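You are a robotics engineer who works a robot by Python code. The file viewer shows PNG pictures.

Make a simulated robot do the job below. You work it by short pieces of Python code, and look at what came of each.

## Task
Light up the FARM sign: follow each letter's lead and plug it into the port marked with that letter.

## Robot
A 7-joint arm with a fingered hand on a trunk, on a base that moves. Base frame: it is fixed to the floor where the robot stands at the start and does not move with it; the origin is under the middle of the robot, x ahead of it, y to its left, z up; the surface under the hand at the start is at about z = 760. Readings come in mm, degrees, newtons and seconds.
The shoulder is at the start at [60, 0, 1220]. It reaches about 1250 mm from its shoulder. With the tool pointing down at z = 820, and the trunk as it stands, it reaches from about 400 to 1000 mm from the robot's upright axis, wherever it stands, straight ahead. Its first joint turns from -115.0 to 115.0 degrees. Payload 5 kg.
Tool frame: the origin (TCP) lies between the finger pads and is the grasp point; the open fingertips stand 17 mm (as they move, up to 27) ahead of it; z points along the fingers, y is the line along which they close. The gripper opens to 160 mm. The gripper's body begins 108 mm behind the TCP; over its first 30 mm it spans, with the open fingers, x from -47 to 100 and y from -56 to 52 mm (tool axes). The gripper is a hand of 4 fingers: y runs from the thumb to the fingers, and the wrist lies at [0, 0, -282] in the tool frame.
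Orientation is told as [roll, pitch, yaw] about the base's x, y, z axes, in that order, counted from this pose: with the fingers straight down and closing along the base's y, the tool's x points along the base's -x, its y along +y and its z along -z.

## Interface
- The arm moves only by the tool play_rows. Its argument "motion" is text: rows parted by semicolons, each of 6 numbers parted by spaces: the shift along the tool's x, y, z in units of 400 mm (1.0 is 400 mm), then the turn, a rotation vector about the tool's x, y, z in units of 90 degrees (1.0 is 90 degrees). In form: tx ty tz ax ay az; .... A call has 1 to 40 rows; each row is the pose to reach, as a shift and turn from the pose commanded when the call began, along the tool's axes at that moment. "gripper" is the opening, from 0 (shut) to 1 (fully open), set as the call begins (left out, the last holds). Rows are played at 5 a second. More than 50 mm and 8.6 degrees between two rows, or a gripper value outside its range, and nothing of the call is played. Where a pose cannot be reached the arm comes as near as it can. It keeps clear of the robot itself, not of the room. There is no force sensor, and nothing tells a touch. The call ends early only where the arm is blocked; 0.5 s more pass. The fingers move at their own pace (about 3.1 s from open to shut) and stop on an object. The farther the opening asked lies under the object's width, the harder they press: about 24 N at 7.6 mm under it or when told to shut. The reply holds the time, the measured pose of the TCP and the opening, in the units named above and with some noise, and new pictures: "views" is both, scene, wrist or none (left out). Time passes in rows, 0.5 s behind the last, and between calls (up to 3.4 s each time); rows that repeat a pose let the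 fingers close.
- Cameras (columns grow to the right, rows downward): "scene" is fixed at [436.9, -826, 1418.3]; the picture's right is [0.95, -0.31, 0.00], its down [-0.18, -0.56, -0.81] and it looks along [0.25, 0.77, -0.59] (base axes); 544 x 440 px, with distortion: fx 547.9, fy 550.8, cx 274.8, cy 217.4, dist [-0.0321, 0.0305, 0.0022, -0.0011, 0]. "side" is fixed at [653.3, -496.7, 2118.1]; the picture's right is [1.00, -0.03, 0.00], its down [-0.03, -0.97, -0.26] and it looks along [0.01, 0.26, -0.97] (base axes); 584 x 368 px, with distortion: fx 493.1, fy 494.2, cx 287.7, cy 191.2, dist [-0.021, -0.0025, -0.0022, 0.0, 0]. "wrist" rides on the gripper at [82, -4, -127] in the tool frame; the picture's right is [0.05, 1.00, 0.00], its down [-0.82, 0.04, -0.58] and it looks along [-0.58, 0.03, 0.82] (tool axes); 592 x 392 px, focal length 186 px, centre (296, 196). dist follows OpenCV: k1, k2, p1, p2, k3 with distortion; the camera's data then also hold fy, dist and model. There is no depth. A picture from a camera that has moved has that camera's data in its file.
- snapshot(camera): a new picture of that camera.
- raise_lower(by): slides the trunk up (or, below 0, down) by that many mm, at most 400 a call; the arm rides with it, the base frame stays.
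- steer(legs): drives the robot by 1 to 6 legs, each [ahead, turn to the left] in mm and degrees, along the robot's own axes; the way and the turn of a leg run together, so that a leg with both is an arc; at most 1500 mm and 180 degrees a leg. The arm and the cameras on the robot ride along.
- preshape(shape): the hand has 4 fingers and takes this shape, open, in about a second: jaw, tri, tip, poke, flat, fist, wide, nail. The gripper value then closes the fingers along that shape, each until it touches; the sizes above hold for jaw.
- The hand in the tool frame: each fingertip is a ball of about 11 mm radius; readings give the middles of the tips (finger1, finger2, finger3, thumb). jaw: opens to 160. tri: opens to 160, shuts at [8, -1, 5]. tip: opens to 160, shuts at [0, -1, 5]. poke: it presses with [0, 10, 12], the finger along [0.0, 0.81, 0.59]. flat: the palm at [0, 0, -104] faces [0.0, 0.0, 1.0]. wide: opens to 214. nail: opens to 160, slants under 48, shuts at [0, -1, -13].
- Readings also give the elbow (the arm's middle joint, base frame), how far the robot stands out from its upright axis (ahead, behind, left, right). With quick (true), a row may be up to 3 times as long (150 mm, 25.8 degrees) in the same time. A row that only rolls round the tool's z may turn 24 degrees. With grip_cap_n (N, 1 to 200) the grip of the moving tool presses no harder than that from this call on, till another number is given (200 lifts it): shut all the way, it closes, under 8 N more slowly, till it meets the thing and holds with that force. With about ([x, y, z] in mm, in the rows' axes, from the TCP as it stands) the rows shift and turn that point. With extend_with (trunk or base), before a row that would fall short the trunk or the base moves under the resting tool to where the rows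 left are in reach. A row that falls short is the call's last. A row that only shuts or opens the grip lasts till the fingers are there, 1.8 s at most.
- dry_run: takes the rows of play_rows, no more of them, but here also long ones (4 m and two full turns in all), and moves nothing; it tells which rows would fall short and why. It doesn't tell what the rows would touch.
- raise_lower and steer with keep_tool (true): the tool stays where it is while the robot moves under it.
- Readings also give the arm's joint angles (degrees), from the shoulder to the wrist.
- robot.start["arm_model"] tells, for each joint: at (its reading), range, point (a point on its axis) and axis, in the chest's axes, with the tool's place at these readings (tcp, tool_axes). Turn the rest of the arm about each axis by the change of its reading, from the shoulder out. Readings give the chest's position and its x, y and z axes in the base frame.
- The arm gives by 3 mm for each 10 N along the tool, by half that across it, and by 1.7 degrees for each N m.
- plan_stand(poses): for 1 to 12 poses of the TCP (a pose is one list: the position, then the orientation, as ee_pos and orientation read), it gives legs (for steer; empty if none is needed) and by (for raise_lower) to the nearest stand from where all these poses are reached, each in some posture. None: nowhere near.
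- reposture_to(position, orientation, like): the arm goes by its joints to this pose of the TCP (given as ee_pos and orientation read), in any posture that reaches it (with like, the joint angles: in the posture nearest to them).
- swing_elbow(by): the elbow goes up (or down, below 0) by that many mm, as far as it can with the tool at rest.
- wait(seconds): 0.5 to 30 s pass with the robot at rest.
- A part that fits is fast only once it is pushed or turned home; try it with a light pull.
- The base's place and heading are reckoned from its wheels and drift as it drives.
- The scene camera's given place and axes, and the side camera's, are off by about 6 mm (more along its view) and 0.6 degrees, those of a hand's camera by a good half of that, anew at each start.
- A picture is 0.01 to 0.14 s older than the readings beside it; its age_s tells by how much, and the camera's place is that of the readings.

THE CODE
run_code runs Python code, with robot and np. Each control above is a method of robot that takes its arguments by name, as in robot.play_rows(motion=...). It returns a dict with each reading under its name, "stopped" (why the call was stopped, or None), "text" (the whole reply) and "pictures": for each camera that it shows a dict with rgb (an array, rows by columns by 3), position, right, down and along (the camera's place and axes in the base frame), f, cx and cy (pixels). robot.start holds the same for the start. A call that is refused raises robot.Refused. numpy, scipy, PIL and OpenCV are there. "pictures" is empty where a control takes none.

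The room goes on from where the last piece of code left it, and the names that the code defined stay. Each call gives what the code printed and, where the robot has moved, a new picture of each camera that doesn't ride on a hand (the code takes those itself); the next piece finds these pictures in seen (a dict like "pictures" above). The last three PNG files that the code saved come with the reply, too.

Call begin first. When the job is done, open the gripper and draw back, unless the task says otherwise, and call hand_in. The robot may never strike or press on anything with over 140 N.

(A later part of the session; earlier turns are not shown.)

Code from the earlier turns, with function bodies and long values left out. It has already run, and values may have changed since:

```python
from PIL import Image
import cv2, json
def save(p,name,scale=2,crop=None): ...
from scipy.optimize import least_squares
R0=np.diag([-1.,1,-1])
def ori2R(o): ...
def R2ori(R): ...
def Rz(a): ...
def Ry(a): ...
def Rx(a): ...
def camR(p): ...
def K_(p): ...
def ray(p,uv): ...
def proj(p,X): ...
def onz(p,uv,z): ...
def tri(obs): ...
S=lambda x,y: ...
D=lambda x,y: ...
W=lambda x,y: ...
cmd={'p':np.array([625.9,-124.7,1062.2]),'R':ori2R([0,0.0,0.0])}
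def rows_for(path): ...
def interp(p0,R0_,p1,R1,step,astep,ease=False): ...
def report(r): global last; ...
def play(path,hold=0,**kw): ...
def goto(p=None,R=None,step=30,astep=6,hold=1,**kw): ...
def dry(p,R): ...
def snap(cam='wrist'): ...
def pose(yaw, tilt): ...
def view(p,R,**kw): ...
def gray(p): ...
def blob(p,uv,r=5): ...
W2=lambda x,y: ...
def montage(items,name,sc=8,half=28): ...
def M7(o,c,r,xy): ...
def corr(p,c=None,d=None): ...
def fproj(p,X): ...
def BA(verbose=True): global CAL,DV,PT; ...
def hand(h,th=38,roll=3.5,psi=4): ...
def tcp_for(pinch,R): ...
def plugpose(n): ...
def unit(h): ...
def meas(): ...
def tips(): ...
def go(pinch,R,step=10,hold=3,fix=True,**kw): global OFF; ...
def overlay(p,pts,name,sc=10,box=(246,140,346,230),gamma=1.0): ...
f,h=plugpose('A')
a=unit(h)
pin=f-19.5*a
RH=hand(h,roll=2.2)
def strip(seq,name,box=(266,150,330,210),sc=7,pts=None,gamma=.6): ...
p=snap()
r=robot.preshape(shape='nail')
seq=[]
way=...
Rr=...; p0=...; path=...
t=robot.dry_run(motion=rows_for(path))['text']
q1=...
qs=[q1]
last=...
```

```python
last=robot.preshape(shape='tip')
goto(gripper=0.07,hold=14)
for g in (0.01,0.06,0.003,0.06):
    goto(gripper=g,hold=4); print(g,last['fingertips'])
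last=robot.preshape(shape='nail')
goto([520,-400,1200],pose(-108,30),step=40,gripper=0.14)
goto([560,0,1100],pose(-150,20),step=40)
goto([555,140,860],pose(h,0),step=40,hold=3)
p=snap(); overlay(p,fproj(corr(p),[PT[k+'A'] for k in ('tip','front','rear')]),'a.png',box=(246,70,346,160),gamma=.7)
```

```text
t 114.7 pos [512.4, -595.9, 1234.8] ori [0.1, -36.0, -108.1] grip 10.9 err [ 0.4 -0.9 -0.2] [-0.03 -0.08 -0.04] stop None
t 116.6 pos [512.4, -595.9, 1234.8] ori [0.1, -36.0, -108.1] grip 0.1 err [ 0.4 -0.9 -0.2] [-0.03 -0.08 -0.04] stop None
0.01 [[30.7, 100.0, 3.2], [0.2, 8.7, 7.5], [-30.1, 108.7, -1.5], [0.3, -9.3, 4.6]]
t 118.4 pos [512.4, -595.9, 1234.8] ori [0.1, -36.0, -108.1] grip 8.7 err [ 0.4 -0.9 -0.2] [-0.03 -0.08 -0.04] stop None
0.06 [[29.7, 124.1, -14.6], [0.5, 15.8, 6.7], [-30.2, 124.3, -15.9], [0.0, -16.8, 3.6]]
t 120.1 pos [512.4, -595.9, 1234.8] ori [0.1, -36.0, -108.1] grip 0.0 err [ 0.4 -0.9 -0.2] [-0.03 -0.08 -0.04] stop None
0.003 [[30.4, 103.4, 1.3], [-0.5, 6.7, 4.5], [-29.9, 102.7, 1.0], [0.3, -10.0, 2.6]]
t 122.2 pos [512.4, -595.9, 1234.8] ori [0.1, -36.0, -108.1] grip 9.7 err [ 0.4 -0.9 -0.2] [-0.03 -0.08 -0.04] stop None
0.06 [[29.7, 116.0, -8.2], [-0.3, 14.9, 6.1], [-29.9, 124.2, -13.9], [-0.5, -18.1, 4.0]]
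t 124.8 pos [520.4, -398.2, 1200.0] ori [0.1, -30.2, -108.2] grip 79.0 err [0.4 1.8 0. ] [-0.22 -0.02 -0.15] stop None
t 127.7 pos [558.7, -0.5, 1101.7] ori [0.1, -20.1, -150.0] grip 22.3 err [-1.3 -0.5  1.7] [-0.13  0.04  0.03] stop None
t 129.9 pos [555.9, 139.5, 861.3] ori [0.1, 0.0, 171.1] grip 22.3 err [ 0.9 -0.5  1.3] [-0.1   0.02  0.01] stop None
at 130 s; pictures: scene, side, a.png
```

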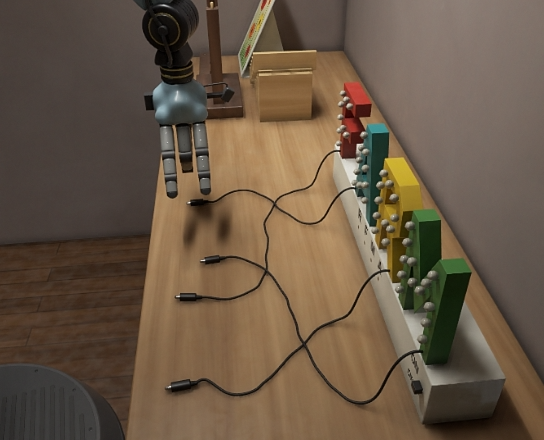

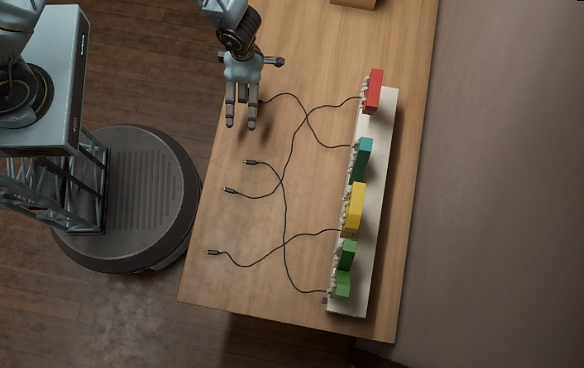

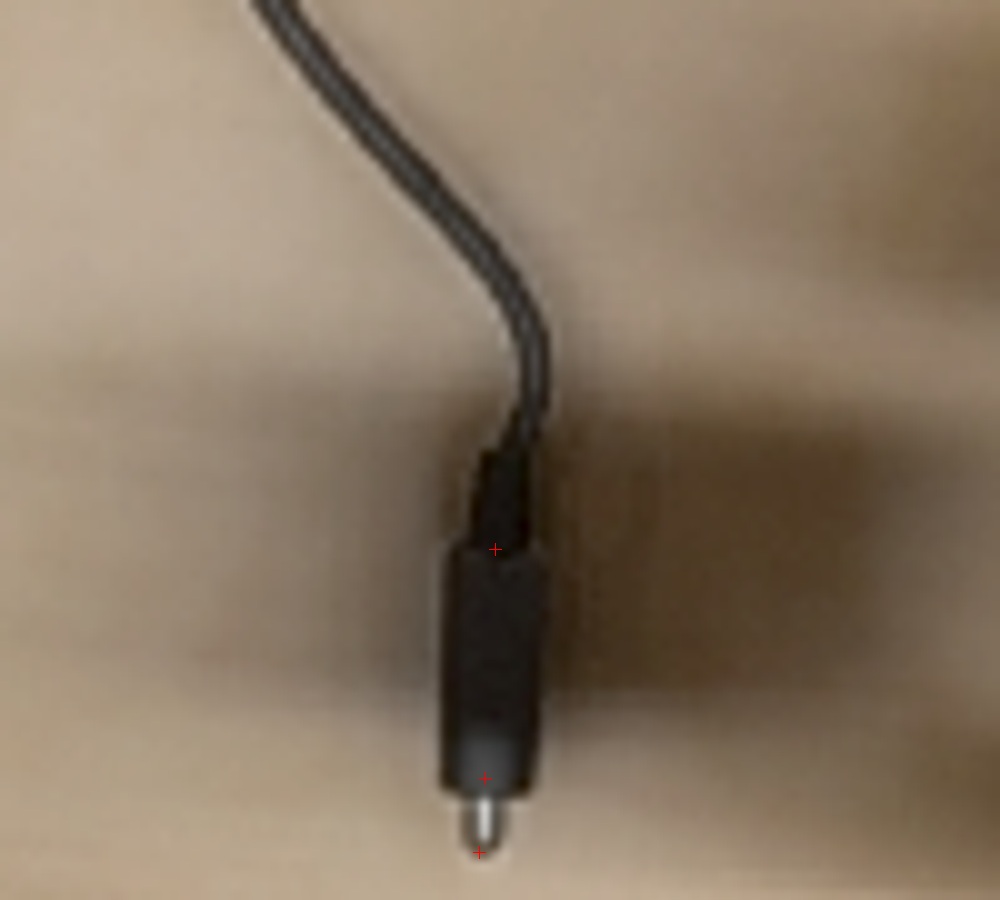

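```python
PIN=np.array([0,-0.7,-13.])
RH=hand(h,0,0,0)
pin=f-19.5*a; OFF=np.array([0.3,0,1.2])
pin[2]=800; go(pin,RH,step=15)
pin[2]=779; go(pin,RH,step=8)
seq=[snap()]
for z in (776,774,772.5):
    pin[2]=z; go(pin,RH,step=3,fix=False); print(tips()[:,2]); seq.append(snap())
strip(seq,'t.png',box=(266,150,330,220),pts=lambda p:fproj(corr(p),[PT[k+'A'] for k in ('tip','front','rear')]))
```

```text
t 131.8 pos [572.4, 137.4, 786.2] ori [0.0, 0.0, 171.2] grip 22.3 err [ 0.6  -0.27  0.4 ] [-0.   -0.    0.11] stop None
  pinch err [ 0.3  -0.27 -0.8 ] OFF [ 0.51 -0.19  0.64]
t 133.1 pos [571.9, 137.6, 766.3] ori [0.0, 0.0, 171.2] grip 22.3 err [ 0.31 -0.25  0.94] [-0.   -0.    0.11] stop None
  pinch err [-0.2  -0.07  0.3 ] OFF [ 0.37 -0.23  0.85]
t 134.2 pos [572.6, 138.4, 763.7] ori [0.0, 0.0, 171.2] grip 22.3 err [0.87 0.5  1.55] [-0.   -0.    0.11] stop None
  pinch err [0.5  0.73 0.7 ] OFF [ 0.37 -0.23  0.85]
[778.9 774.8 778.3 778.3]
t 135.1 pos [572.4, 138.7, 760.7] ori [0.0, 0.0, 171.2] grip 22.3 err [0.67 0.8  0.55] [-0.   -0.    0.11] stop None
  pinch err [ 0.3   1.03 -0.3 ] OFF [ 0.37 -0.23  0.85]
[775.9 771.8 775.3 775.3]
t 136.0 pos [571.5, 138.1, 760.4] ori [0.0, 0.0, 171.2] grip 22.3 err [-0.23  0.2   1.75] [-0.   -0.    0.11] stop None
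  pinch err [-0.6   0.43  0.9 ] OFF [ 0.37 -0.23  0.85]
[775.6 771.5 775.  775. ]
at 136 s; pictures: scene, side, t.png
```

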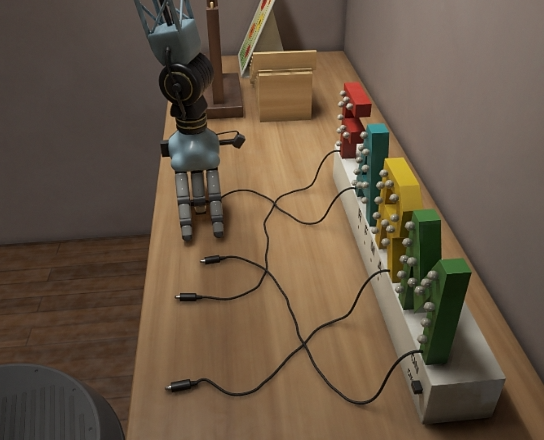

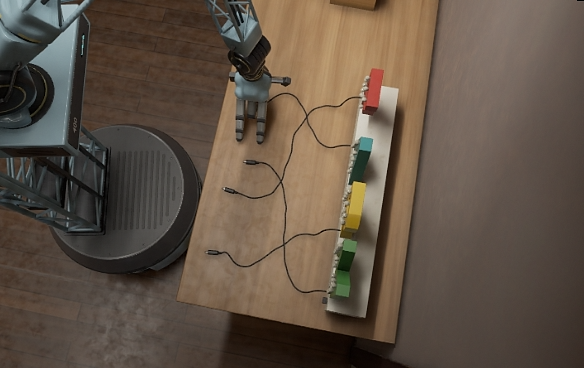

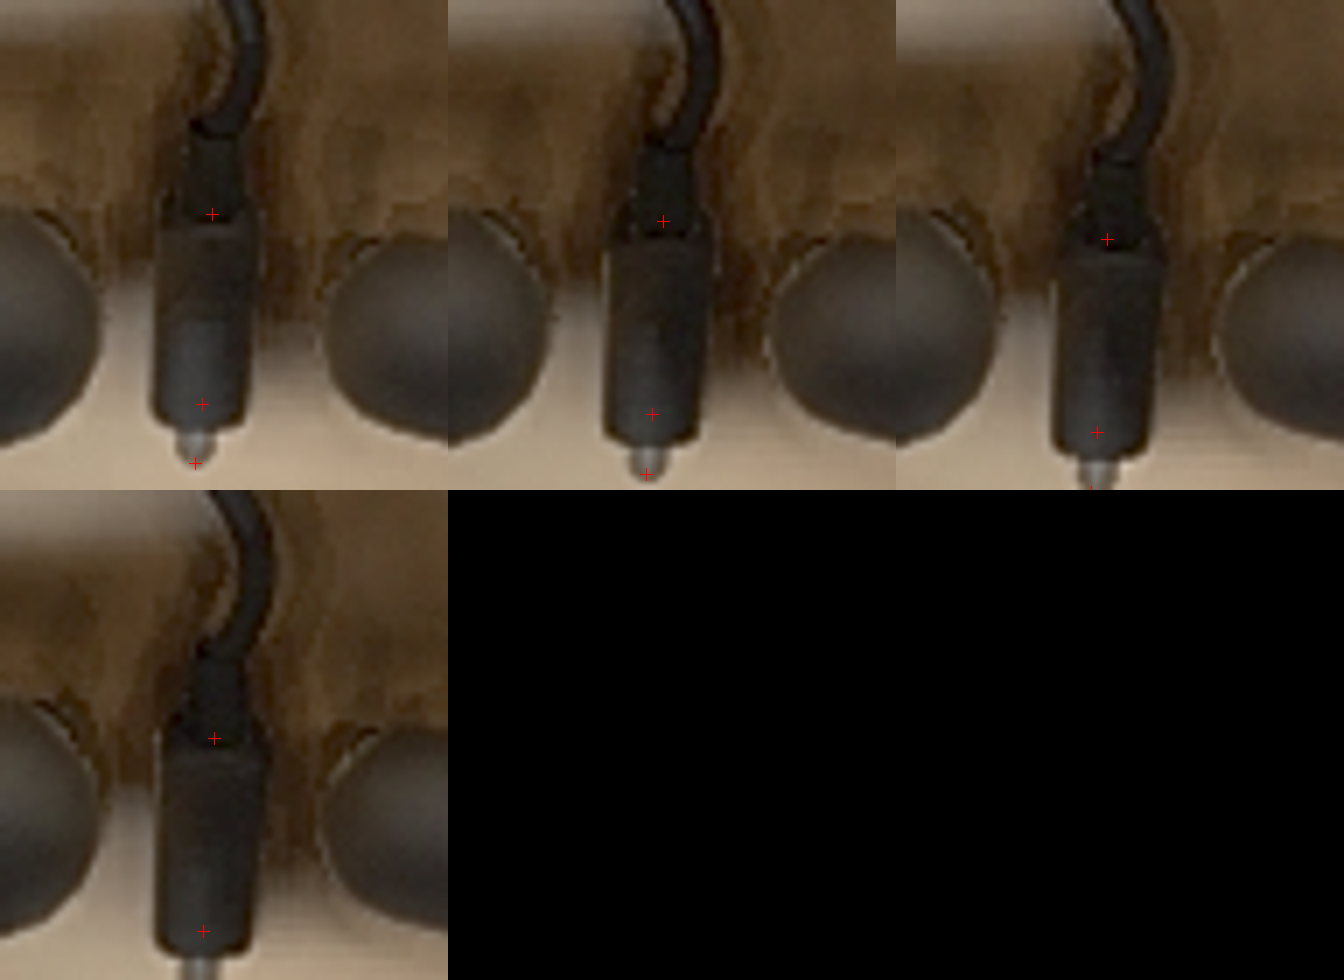

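```python
seq=[]
pin[2]=772; go(pin,RH,step=3,fix=False,hold=1)
goto(gripper=0.02,hold=6); print(last['fingertips']); seq.append(snap())
pin[2]=777; go(pin,RH,step=2,fix=False); print(last['fingertips']); seq.append(snap())
pin[2]=787; go(pin,RH,step=4,fix=False); print(last['fingertips']); seq.append(snap())
strip(seq,'t.png',box=(266,160,330,230))
save(snap('scene'),'b.png',7,(150,130,280,250))
```

```text
t 136.5 pos [571.8, 139.3, 759.4] ori [0.0, 0.0, 171.2] grip 22.4 err [0.07 1.4  1.25] [-0.   -0.    0.11] stop None
  pinch err [-0.3   1.63  0.4 ] OFF [ 0.37 -0.23  0.85]
t 138.6 pos [572.0, 136.1, 761.9] ori [1.2, 0.1, 171.1] grip 5.9 err [ 0.27 -1.8   3.75] [-1.2   0.09  0.01] stop None
[[30.8, 112.4, -5.5], [-0.2, 12.4, -11.8], [-29.6, 112.0, -5.2], [0.0, -17.0, -13.4]]
t 140.0 pos [572.9, 137.3, 767.2] ori [1.2, 0.1, 171.0] grip 5.9 err [ 1.17 -0.6   4.05] [-1.2   0.09 -0.09] stop None
  pinch err [ 0.8  -0.37  3.2 ] OFF [ 0.37 -0.23  0.85]
[[29.6, 103.4, 0.1], [-0.2, 12.4, -11.8], [-30.1, 104.7, -0.1], [0.0, -17.0, -13.4]]
t 141.3 pos [571.4, 139.7, 774.0] ori [0.1, 0.1, 171.3] grip 5.9 err [-0.33  1.8   0.85] [-0.11 -0.08  0.21] stop None
  pinch err [-0.7   2.03  0.  ] OFF [ 0.37 -0.23  0.85]
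[[30.5, 95.2, 3.9], [-0.2, 12.4, -11.8], [-30.3, 97.2, 3.7], [0.0, -17.0, -13.4]]
at 141 s; pictures: scene, side, t.png, b.png
```

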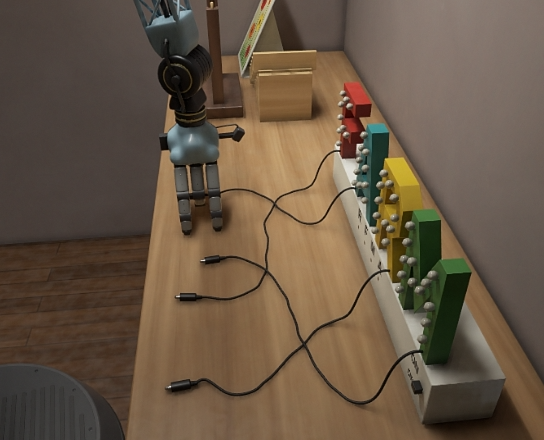

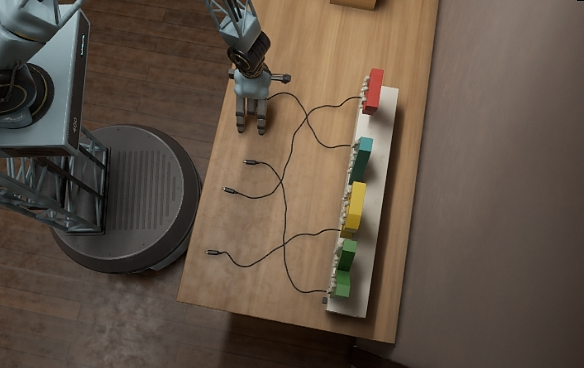

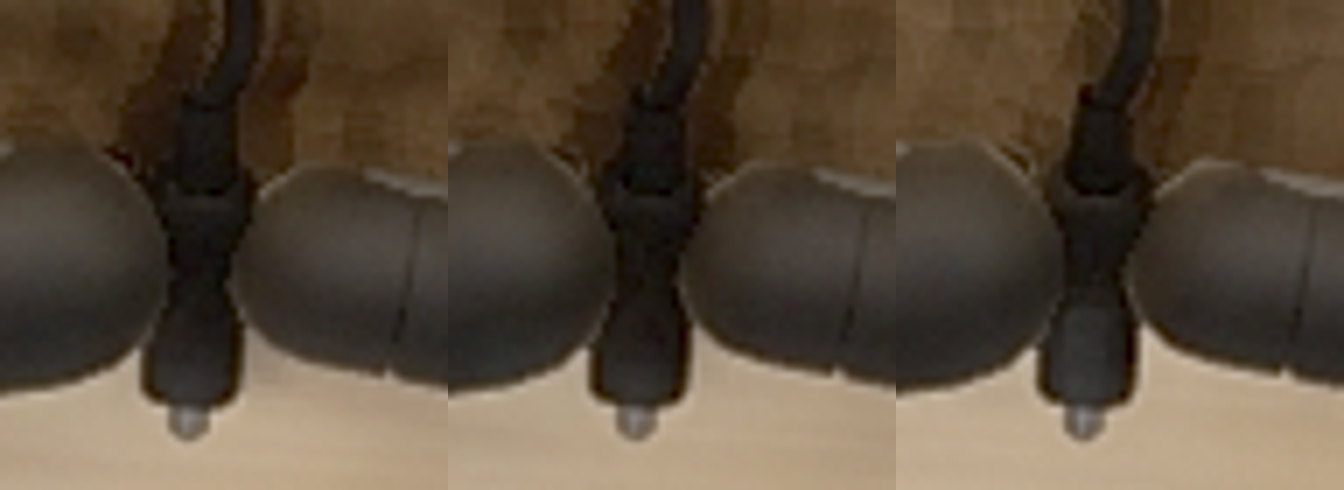

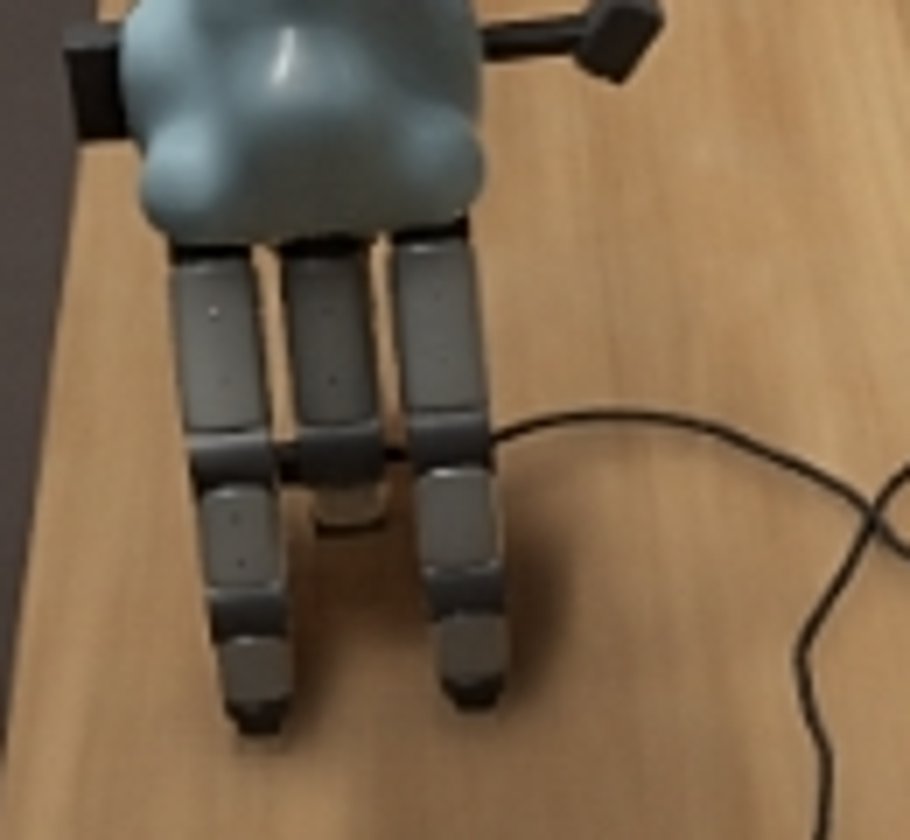

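```python
pin[2]=797; go(pin,RH,step=4,fix=False); print(last['fingertips'])
last=robot.wait(seconds=3); print(last['fingertips'],last['grip_width'])
seq=[snap()]
for cap in (15,10,6):
    goto(grip_cap_n=cap,hold=8); print(cap,last['fingertips']); seq.append(snap())
strip(seq,'t.png',box=(266,160,330,230))
```

```text
t 142.6 pos [571.2, 138.5, 783.9] ori [0.0, 0.1, 171.3] grip 5.9 err [-0.53  0.6   0.75] [-0.02 -0.1   0.21] stop None
  pinch err [-0.9   0.83 -0.1 ] OFF [ 0.37 -0.23  0.85]
[[30.7, 94.7, 4.6], [-0.2, 12.4, -11.8], [-30.3, 97.2, 3.7], [0.0, -17.0, -13.4]]
[[30.7, 94.7, 4.6], [-0.2, 12.4, -11.8], [-30.3, 97.2, 3.7], [0.0, -17.0, -13.4]] 5.9
t 147.5 pos [571.3, 138.5, 783.8] ori [0.0, 0.1, 171.3] grip 5.9 err [-0.43  0.6   0.65] [-0.02 -0.1   0.21] stop None
15 [[30.7, 94.7, 4.6], [-0.2, 12.4, -11.8], [-30.3, 97.2, 3.7], [0.0, -17.0, -13.4]]
t 149.4 pos [571.3, 138.5, 783.8] ori [0.0, 0.1, 171.3] grip 5.9 err [-0.43  0.6   0.65] [-0.02 -0.1   0.21] stop None
10 [[30.7, 94.7, 4.6], [-0.2, 12.4, -11.8], [-30.3, 97.2, 3.7], [0.0, -17.0, -13.4]]
t 151.3 pos [571.3, 138.5, 783.8] ori [0.0, 0.1, 171.3] grip 6.2 err [-0.43  0.6   0.65] [-0.02 -0.1   0.21] stop None
6 [[30.7, 94.7, 4.6], [-0.2, 12.4, -11.8], [-30.5, 94.6, 4.6], [-0.5, -17.9, -14.5]]
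at 151 s; pictures: scene, side, t.png
```

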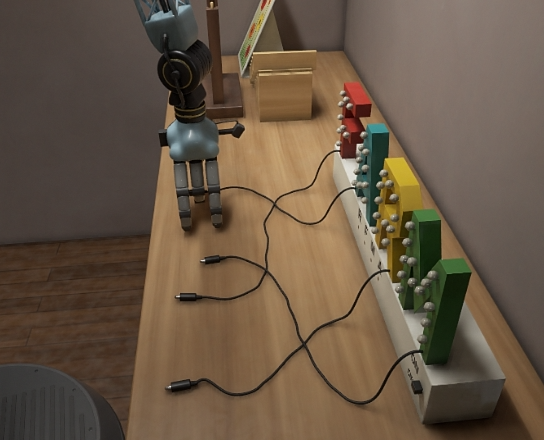

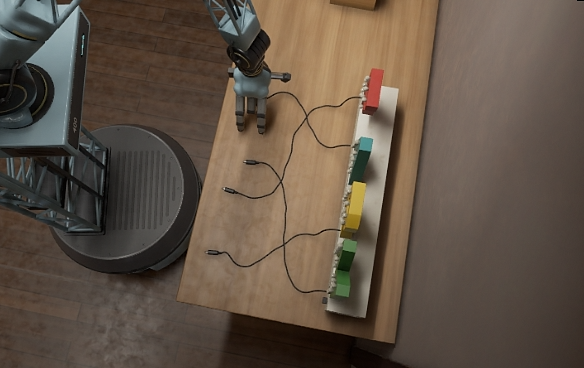

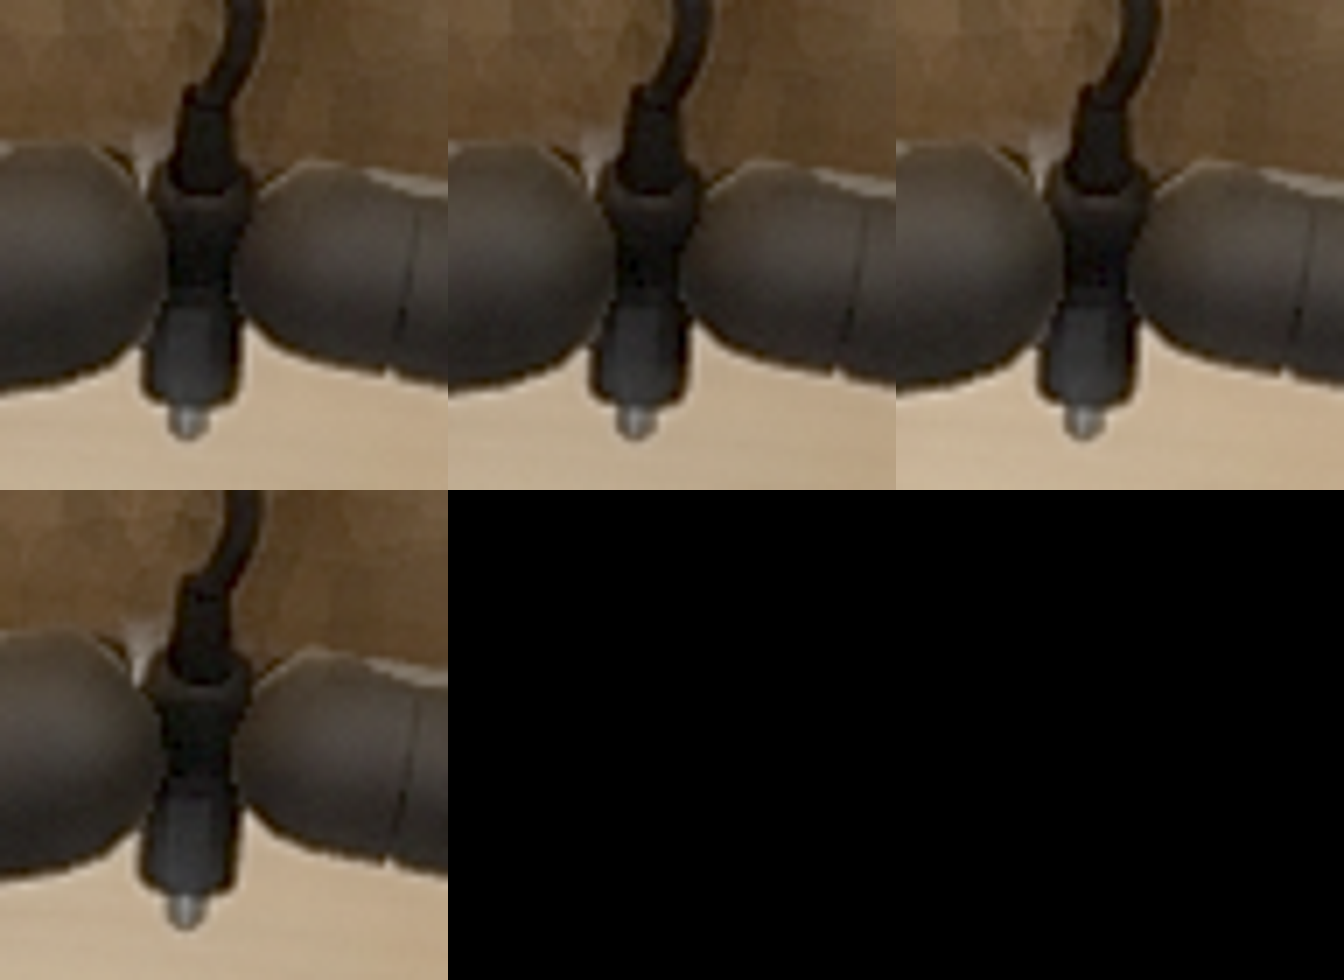

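```python
goto(grip_cap_n=200,hold=1)
go([572,138,825],hand(h,0,0,0),step=10,hold=0,fix=False)
go([590,60,835],hand(-140,0,0,0),step=15,hold=0,fix=False)
go([630,-40,835],hand(-85,0,0,0),step=15,hold=2,fix=False)
save(snap(),'a.png',2)
go([730,-100,825],hand(-20,0,0,0),step=15,hold=3,fix=False); print(last['fingertips'])
p=snap(); save(p,'b.png',2); strip([p],'t.png',box=(266,160,330,230))
```

```text
t 151.9 pos [571.2, 138.5, 783.8] ori [0.0, 0.1, 171.3] grip 5.9 err [-0.53  0.6   0.65] [-0.02 -0.1   0.21] stop None
t 153.0 pos [572.9, 138.8, 812.8] ori [0.0, 0.1, 171.3] grip 5.9 err [1.38 1.26 1.65] [-0.02 -0.1   0.21] stop None
  pinch err [1.01 1.49 0.8 ] OFF [ 0.37 -0.23  0.85]
t 155.3 pos [589.6, 61.3, 822.1] ori [0.1, 0.0, -139.9] grip 5.9 err [-0.48  1.6   0.95] [-0.08 -0.06  0.1 ] stop None
  pinch err [-0.85  1.84  0.1 ] OFF [ 0.37 -0.23  0.85]
t 157.9 pos [630.2, -38.8, 822.3] ori [-0.1, 0.2, -85.2] grip 5.9 err [-0.13  0.9   1.15] [ 0.19  0.12 -0.2 ] stop None
  pinch err [-0.5   1.14  0.3 ] OFF [ 0.37 -0.23  0.85]
t 160.8 pos [732.1, -98.0, 812.3] ori [-0.1, -0.3, -20.3] grip 5.9 err [2.23 1.11 1.15] [-0.2  -0.25 -0.3 ] stop None
  pinch err [1.86 1.34 0.3 ] OFF [ 0.37 -0.23  0.85]
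[[30.2, 94.7, 5.1], [-0.2, 12.4, -11.8], [-30.5, 94.6, 4.6], [0.0, -16.6, -14.1]]
at 161 s; pictures: scene, side, a.png, b.png, t.png
```

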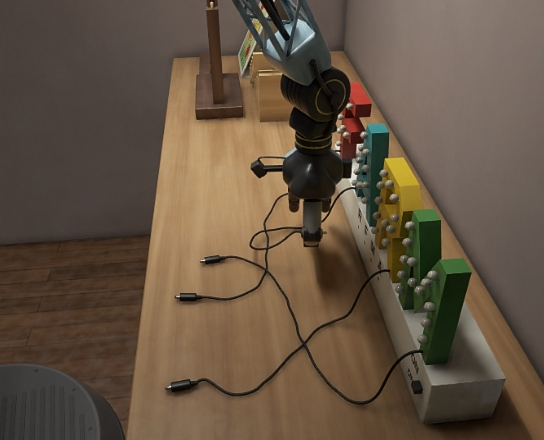

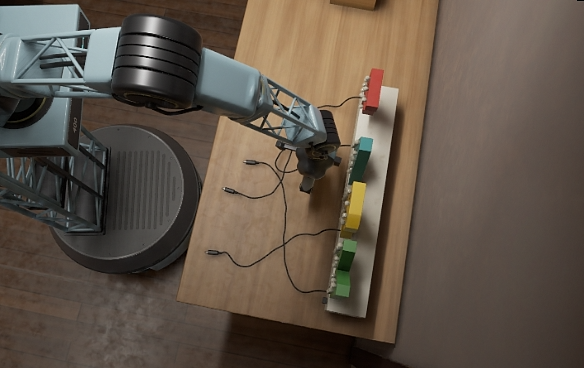

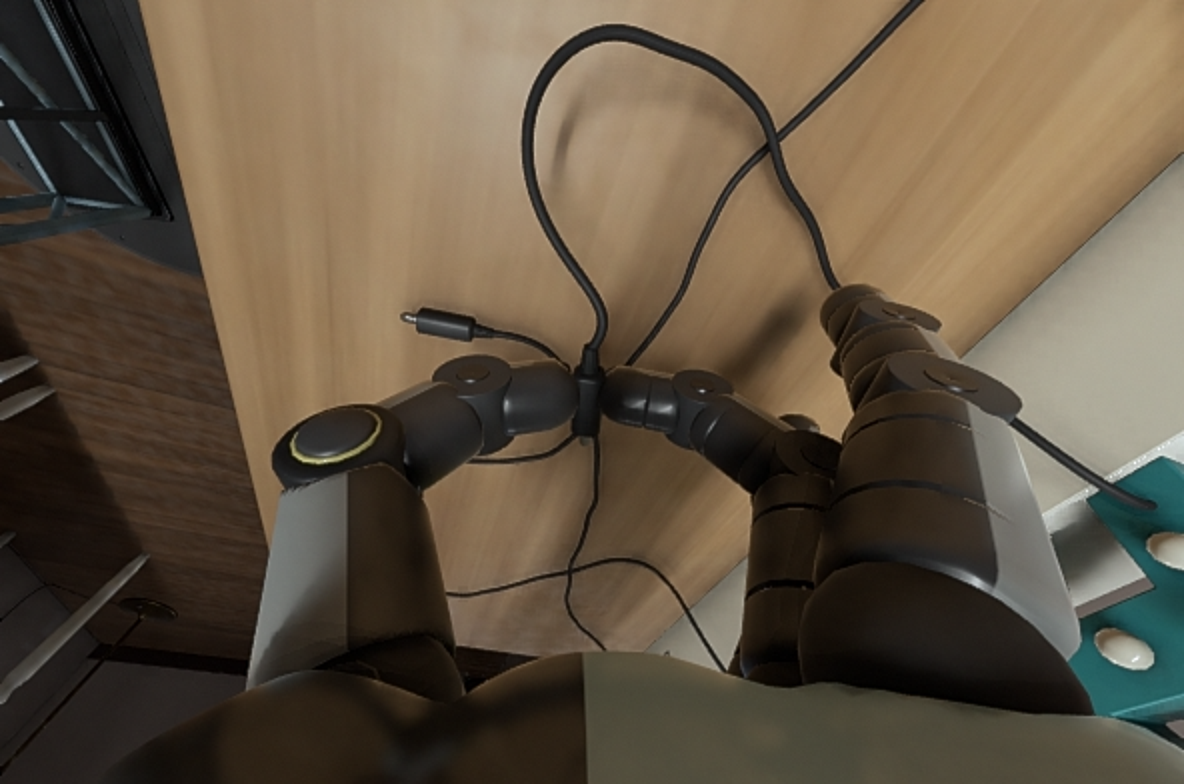

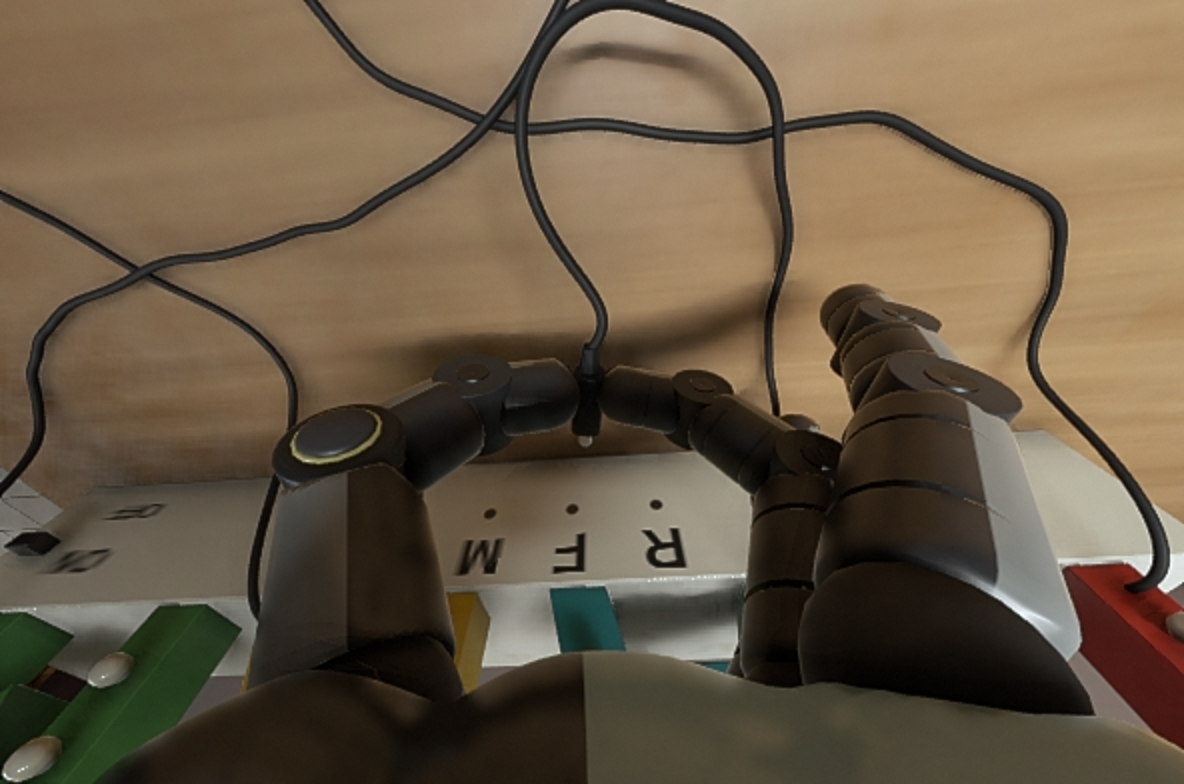

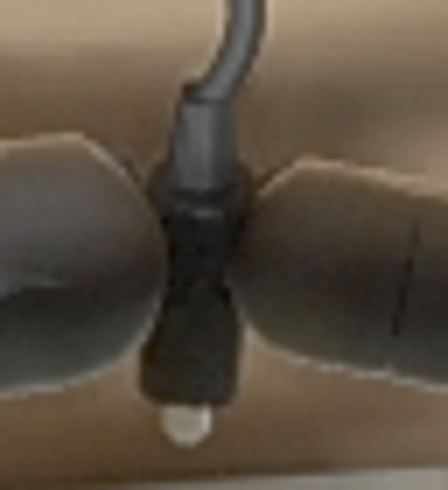

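```python
RH=hand(-20,0,8,0)
go([735,-110,795],RH,step=10,hold=1,fix=False)
go([735,-110,775.5],RH,step=4,hold=2,fix=False); print(tips())
seq=[snap()]
goto(gripper=0.08,hold=5); seq.append(snap())
goto(gripper=0.2,hold=5); seq.append(snap())
go([735,-110,850],hand(-20,0,0,0),step=10,hold=3,fix=False)
strip(seq,'t.png',box=(256,150,340,235),sc=6)
p=snap(); save(p,'a.png',2)
```

```text
t 162.0 pos [736.7, -106.8, 782.7] ori [7.9, 0.2, -20.0] grip 5.9 err [1.21 0.61 1.33] [-0.03  0.22  0.  ] stop None
  pinch err [0.84 0.85 0.48] OFF [ 0.37 -0.23  0.85]
t 163.6 pos [736.0, -108.0, 763.4] ori [8.2, 0.2, -20.1] grip 5.9 err [ 0.51 -0.59  1.53] [ 0.26  0.12 -0.1 ] stop None
  pinch err [ 0.14 -0.35  0.68] OFF [ 0.37 -0.23  0.85]
[[ 740.61   -8.79  773.42]
 [ 739.87  -98.14  776.85]
 [ 797.52  -28.46  774.78]
 [ 729.7  -125.33  774.99]]
t 165.4 pos [735.2, -106.8, 762.6] ori [7.9, 0.2, -20.0] grip 13.2 err [-0.29  0.61  0.73] [-0.03  0.22  0.  ] stop None
t 167.4 pos [735.2, -106.8, 762.7] ori [7.9, 0.2, -20.0] grip 29.9 err [-0.29  0.61  0.83] [-0.03  0.22  0.  ] stop None
t 169.7 pos [735.3, -108.1, 836.9] ori [0.3, -0.1, -20.0] grip 30.1 err [0.43 1.01 0.75] [ 0.25 -0.2   0.  ] stop None
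  pinch err [ 0.06  1.24 -0.1 ] OFF [ 0.37 -0.23  0.85]
at 170 s; pictures: scene, side, t.png, a.png
```

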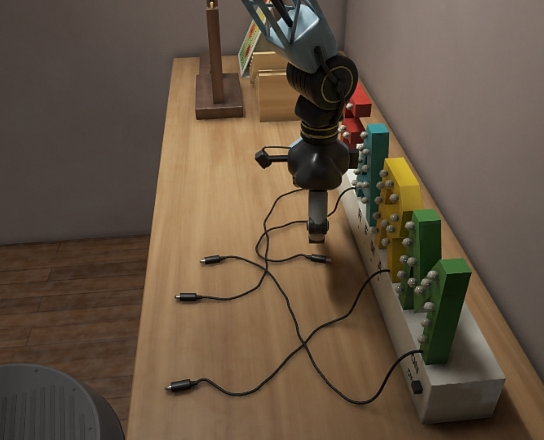

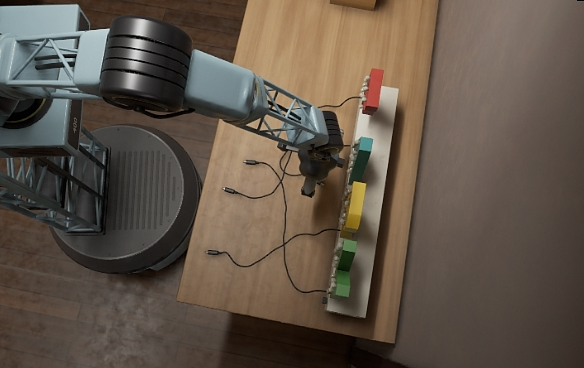

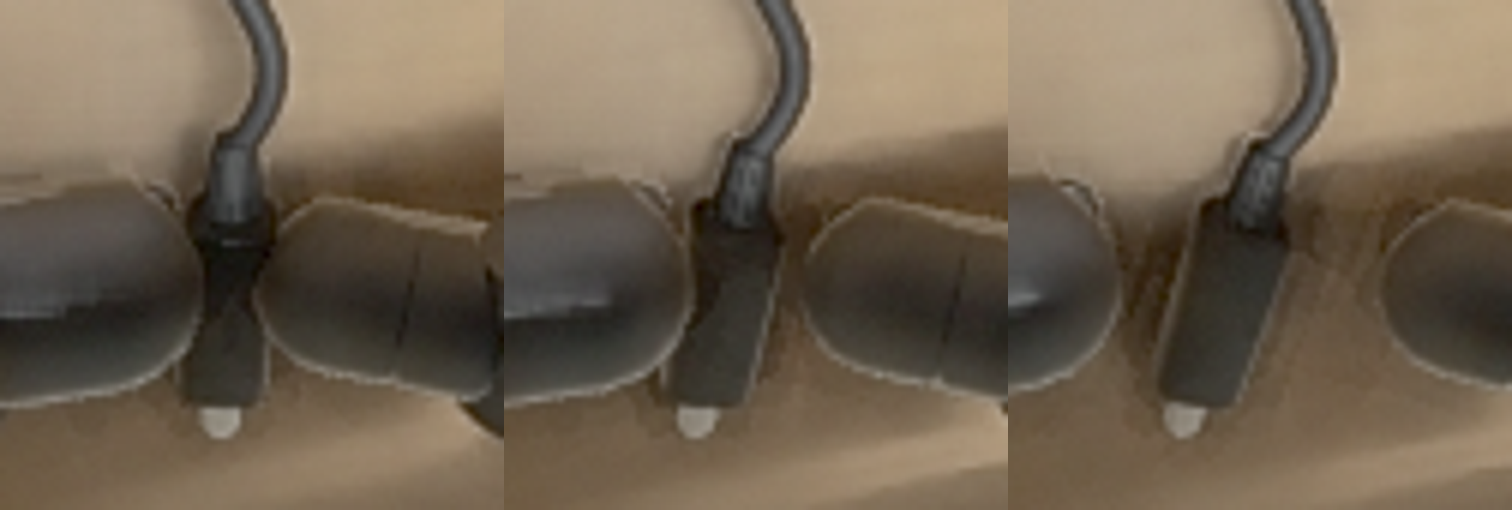

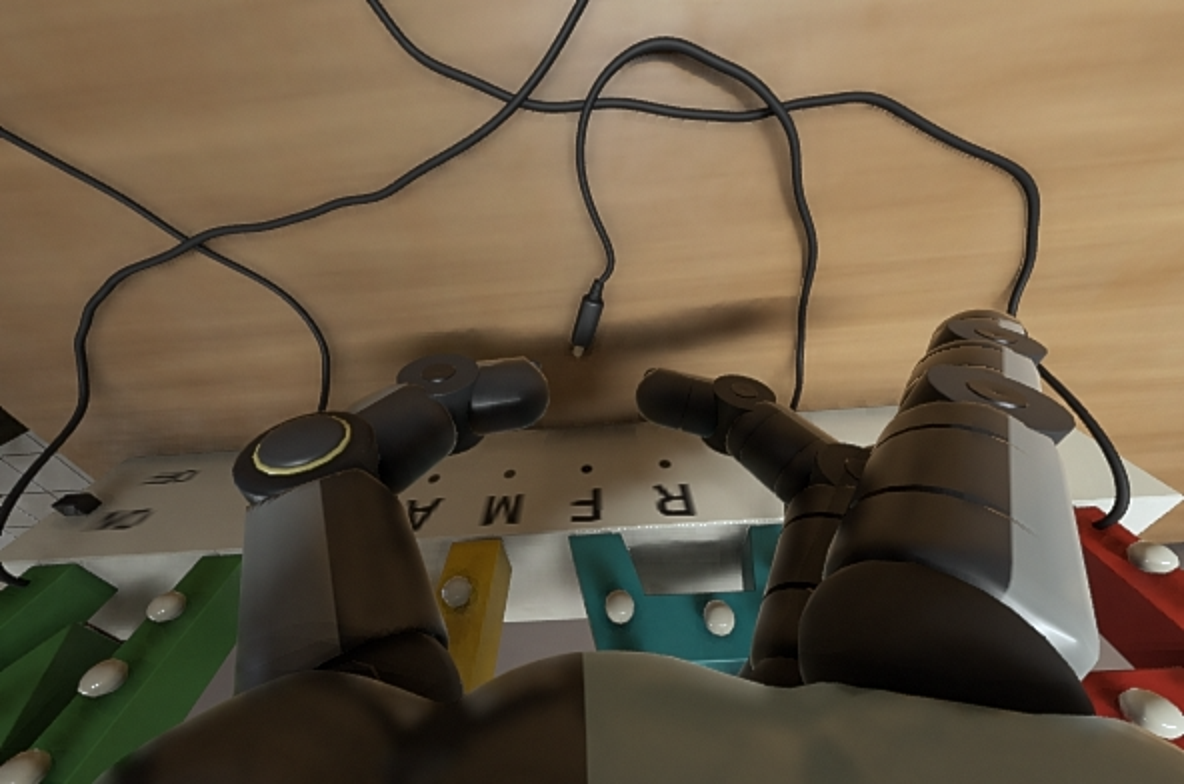

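```python
from scipy.spatial import ConvexHull
from scipy.ndimage import map_coordinates, gaussian_filter
GEO=dict(L=26.8,r=5.8,Lp=9.5,rp=2.7)
def axis(h,pt=0): return np.array([np.cos(np.radians(h))*np.cos(np.radians(pt)),np.sin(np.radians(h))*np.cos(np.radians(pt)),np.sin(np.radians(pt))])
def rings(F,a,prof,n=32):
    u=np.cross(a,[0,0,1.]);u/=np.linalg.norm(u);w=np.cross(u,a)
    t=np.arange(n)*2*np.pi/n
    return np.vstack([F+s*a+r*(np.cos(t)[:,None]*u+np.sin(t)[:,None]*w) for s,r in prof])
def parts(F,a,g=None):
    g=g or GEO
    L,r,Lp,rp=g['L'],g['r'],g['Lp'],g['rp']
    return [rings(F,a,[(0,r-.4),(-.5,r),(-L+1,r),(-L,r-1)]),
            rings(F,a,[(0,rp)]+[(Lp-rp+rp*np.sin(t),rp*np.cos(t)) for t in np.linspace(0,1.5,6)]),
            rings(F,a,[(-L,3.8),(-L-10,2.7)])]
def inside(hull_uv,uv,m=0):
    H=ConvexHull(hull_uv); return (uv@H.equations[:,:2].T+H.equations[:,2]).max(1)<m
def edges(p,F,a,rng=2.5,excl=None,g=None,pin=True):
    G=gaussian_filter(gray(p),0.5); P=parts(F,a,g); U=[fproj(p,X) for X in P]; out=[]
    for k in ((0,1) if pin else (0,)):
        H=ConvexHull(U[k]); vs=H.vertices; acc=0
        for i,j in zip(vs,np.roll(vs,-1)):
            d=U[k][j]-U[k][i]; l=np.linalg.norm(d); nrm=np.array([d[1],-d[0]])/l
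            s=acc
            while s<l:
                t=s/l; uv=U[k][i]+t*d; s+=1.0
                if any(inside(U[m],uv[None],1.2)[0] for m in range(3) if m!=k): continue
                if excl is not None and excl(uv): continue
                ts=np.arange(-rng,rng+.01,.1); pr=map_coordinates(G,[uv[1]+ts*nrm[1],uv[0]+ts*nrm[0]],order=3)
                dr=np.gradient(pr,.1); m=np.argmax(dr)
                if 0<m<len(ts)-1 and dr[m]>5: out.append((k,i,j,t,nrm,uv+ts[m]*nrm,min(dr[m],25)/25*(1 if k==0 else .6)))
            acc=s-l
    return out
def fitplug(ps_,x0,sig,excl=None,rngs=(4,2.5,1.5,1.5),geo=False,pin=True):
    # x = front xyz, heading, pitch ; ps_ cameras already corrected
    x=np.array(x0,float); x0=x.copy(); sig=np.array(sig,float); g=dict(GEO)
    if geo: x=np.r_[x,g['L'],g['r'],g['Lp'],g['rp']]; x0=x.copy(); sig=np.r_[sig,2,1,2,1]
    def gg(x): return dict(zip(('L','r','Lp','rp'),x[5:])) if geo else None
    for rng in rngs:
        E=[edges(p,x[:3],axis(*x[3:5]),rng,excl,gg(x),pin) for p in ps_]
        def res(y):
            P=parts(y[:3],axis(*y[3:5]),gg(y)); r=[]
            for p,e in zip(ps_,E):
                U=[fproj(p,X) for X in P]
                r+=[w*nrm@(U[k][i]*(1-t)+U[k][j]*t-q)/.3 for k,i,j,t,nrm,q,w in e]
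            return np.r_[r,(y-x0)/sig]
        s=least_squares(res,x,loss='soft_l1'); x=s.x
    print('fit',x,'n',[len(e) for e in E],'rms px',np.sqrt(np.mean(s.fun[:-len(x)]**2))*.3)
    return x
def drawplug(p,x,name,sc=10,half=40,extra=(),gamma=.6,center=None):
    F,a=x[:3],axis(*x[3:5]); c=fproj(p,F-8*a)[0] if center is None else center
    box=(int(c[0])-half,int(c[1])-half,int(c[0])+half,int(c[1])+half)
    overlay(p,extra,name,sc=sc,box=box,gamma=gamma); im=np.array(Image.open(name))
    for X in parts(F,a):
        U=fproj(p,X); U=U[ConvexHull(U).vertices]
        cv2.polylines(im,[np.round((U+.5-box[:2])*sc*8).astype(np.int32)],True,(0,255,0),1,cv2.LINE_AA,3)
    Image.fromarray(im).save(name); return im
pc=corr(p)
t0=onz(pc,W2(578,356),766.8); r0=onz(pc,W2(594,300),766.8); d=t0-r0; hA=np.degrees(np.arctan2(d[1],d[0])); F0=t0-9.5*unit(hA); print(F0,hA)
xA=fitplug([pc],[*F0,hA,0],[5,5,.05,10,.05])
im0=drawplug(pc,xA,'a.png')
def hand2(h,th=55,roll=8.5,psi=0): return Rz(h)@Rx(-roll)@Rz(-psi)@Ry(-th)@Rz(180)@R0
PIN=np.array([0,-0.9,4.9])
pin=xA[:3]-20*unit(xA[3]); pin[2]=830
way=[(np.array([640,-90,900.]),pose(-60,0)),(np.array([640,-90,900.]),pose(-150,0)),(np.array([660,-90,890.]),pose(-205,-10)),(tcp_for(pin,hand2(xA[3])),hand2(xA[3])),(tcp_for(pin-[0,0,56],hand2(xA[3])),hand2(xA[3]))]
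def dryway(way):
    path=[];p0,Rr=cmd['p'],cmd['R']
    for p1,R1 in way:
        path+=interp(p0,Rr,np.array(p1,float),R1,100,25); p0,Rr=np.array(p1,float),R1
    t=robot.dry_run(motion=rows_for(path))['text']; print(t); return t.startswith('every row')
dryway(way)
```

```text
[ 754.58 -118.62  766.8 ] -32.0373600458789
fit [ 753.46 -119.26  766.81  -33.54   -0.  ] n [49] rms px 0.3210338931877003
would fall short: row 9, 10 (row 9: joint 7 at its end (1 is at the shoulder); short by 0.0 mm and 12.0 degrees; another posture of the arm reaches the last pose; with extend_with the robot looks for a place from which the rows are in reach)
fingertips at the last pose, as now bent (base frame): [[672.0, -208.0, 829.0], [711.0, -122.0, 789.0], [640.0, -194.0, 781.0], [740.0, -76.0, 782.0]]
at 170 s; pictures: scene, side, a.png
```

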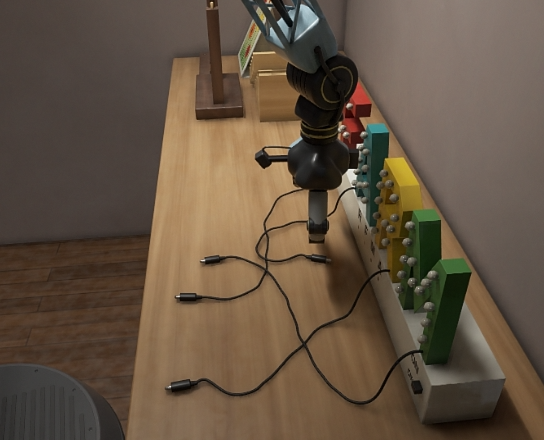

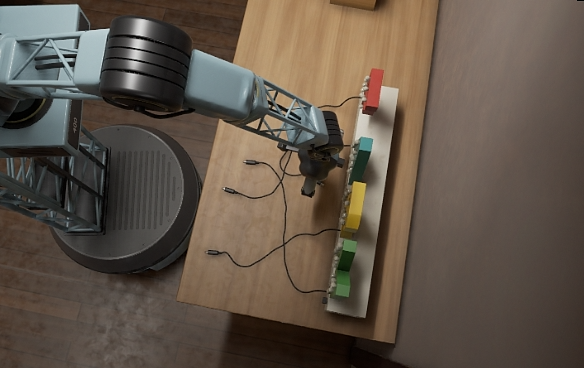

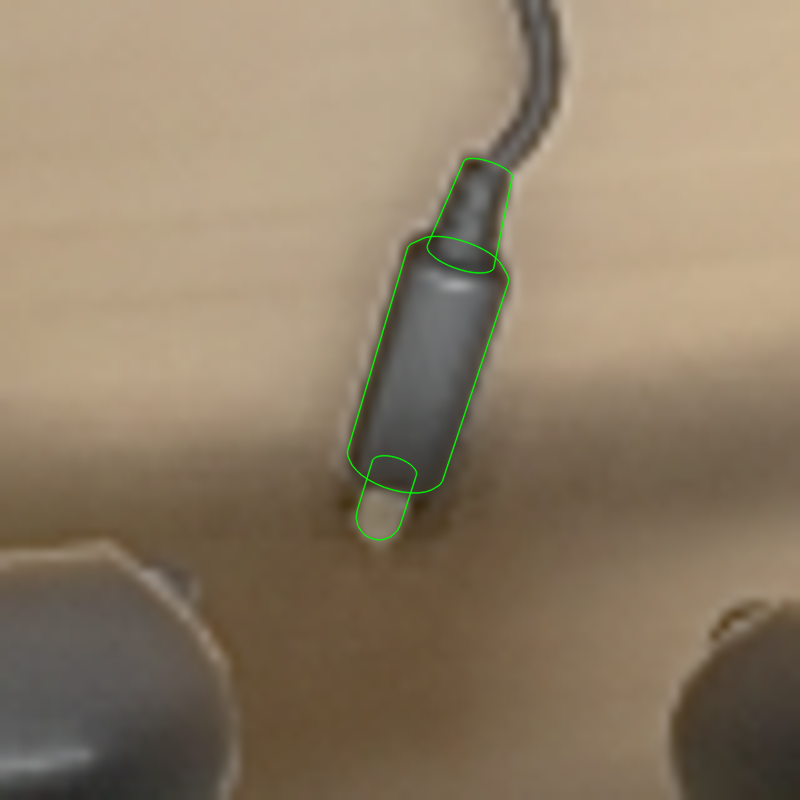

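```python
goto(*way[0],hold=0); last=robot.preshape(shape='tip')
goto(*way[1],hold=0,astep=8,gripper=0.14); print(last['joint angles'])
if dryway(way[2:]):
    goto(*way[2],hold=0,astep=8); print(last['joint angles'])
    goto(*way[3],hold=3); print(last['text'])
    p=snap(); save(p,'a.png',2)
```

```text
t 171.7 pos [640.0, -90.6, 900.1] ori [0.2, 0.2, -59.9] grip 30.1 err [ 0.  -0.6  0.1] [ 0.27 -0.07  0.1 ] stop None
t 175.5 pos [639.6, -89.8, 899.7] ori [-0.2, 0.0, -150.2] grip 24.5 err [-0.4  0.2 -0.3] [ 0.17  0.1  -0.2 ] stop None
[-1.8, 40.0, -13.2, 115.2, 19.2, 27.0, 34.7]
every row is in reach
fingertips at the last pose, as now bent (base frame): [[675.0, -206.0, 828.0], [727.0, -124.0, 777.0], [639.0, -195.0, 781.0], [751.0, -86.0, 772.0]]
t 177.6 pos [660.8, -90.3, 890.4] ori [0.0, 10.1, 155.0] grip 22.9 err [ 0.8 -0.3  0.4] [-0.04 -0.09 -0.  ] stop None
[-10.6, 41.3, -21.4, 119.1, 42.2, 15.8, 70.1]
t 180.0 pos [733.6, -106.7, 833.9] ori [14.9, 54.2, 159.0] grip 22.9 err [ 0.41 -0.31  0.99] [-0.19 -0.02  0.38] stop None
clock: 180.0
ee_pos: [733.6, -106.7, 833.9]
orientation: [14.9, 54.2, 159.0]
grip_width: 22.9
shape: tip
fingertips: [[29.7, 123.4, -12.8], [0.1, 22.3, 7.3], [-30.5, 124.8, -15.2], [-0.1, -24.6, 3.5]]
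joint angles: [-9.9, 57.5, -5.6, 121.6, 44.4, -51.5, 82.7]
elbow: [498.4, 72.0, 1453.6]
joints allow a turn about the tool's z of: [160.0, -270.0]
trunk travel left (down, up): [-575.0, 415.0]
robot x, y, heading: [-3.6, 0.4, -0.0]
stands out: [770.0, 310.0, 350.0, 350.0]
chest position: [-0.5, 0.4, 1219.5]
chest axes: [[1.0, 0.0, 0.0], [0.0, 1.0, 0.0], [0.0, 0.0, 1.0]]
at 180 s; pictures: scene, side, a.png
```

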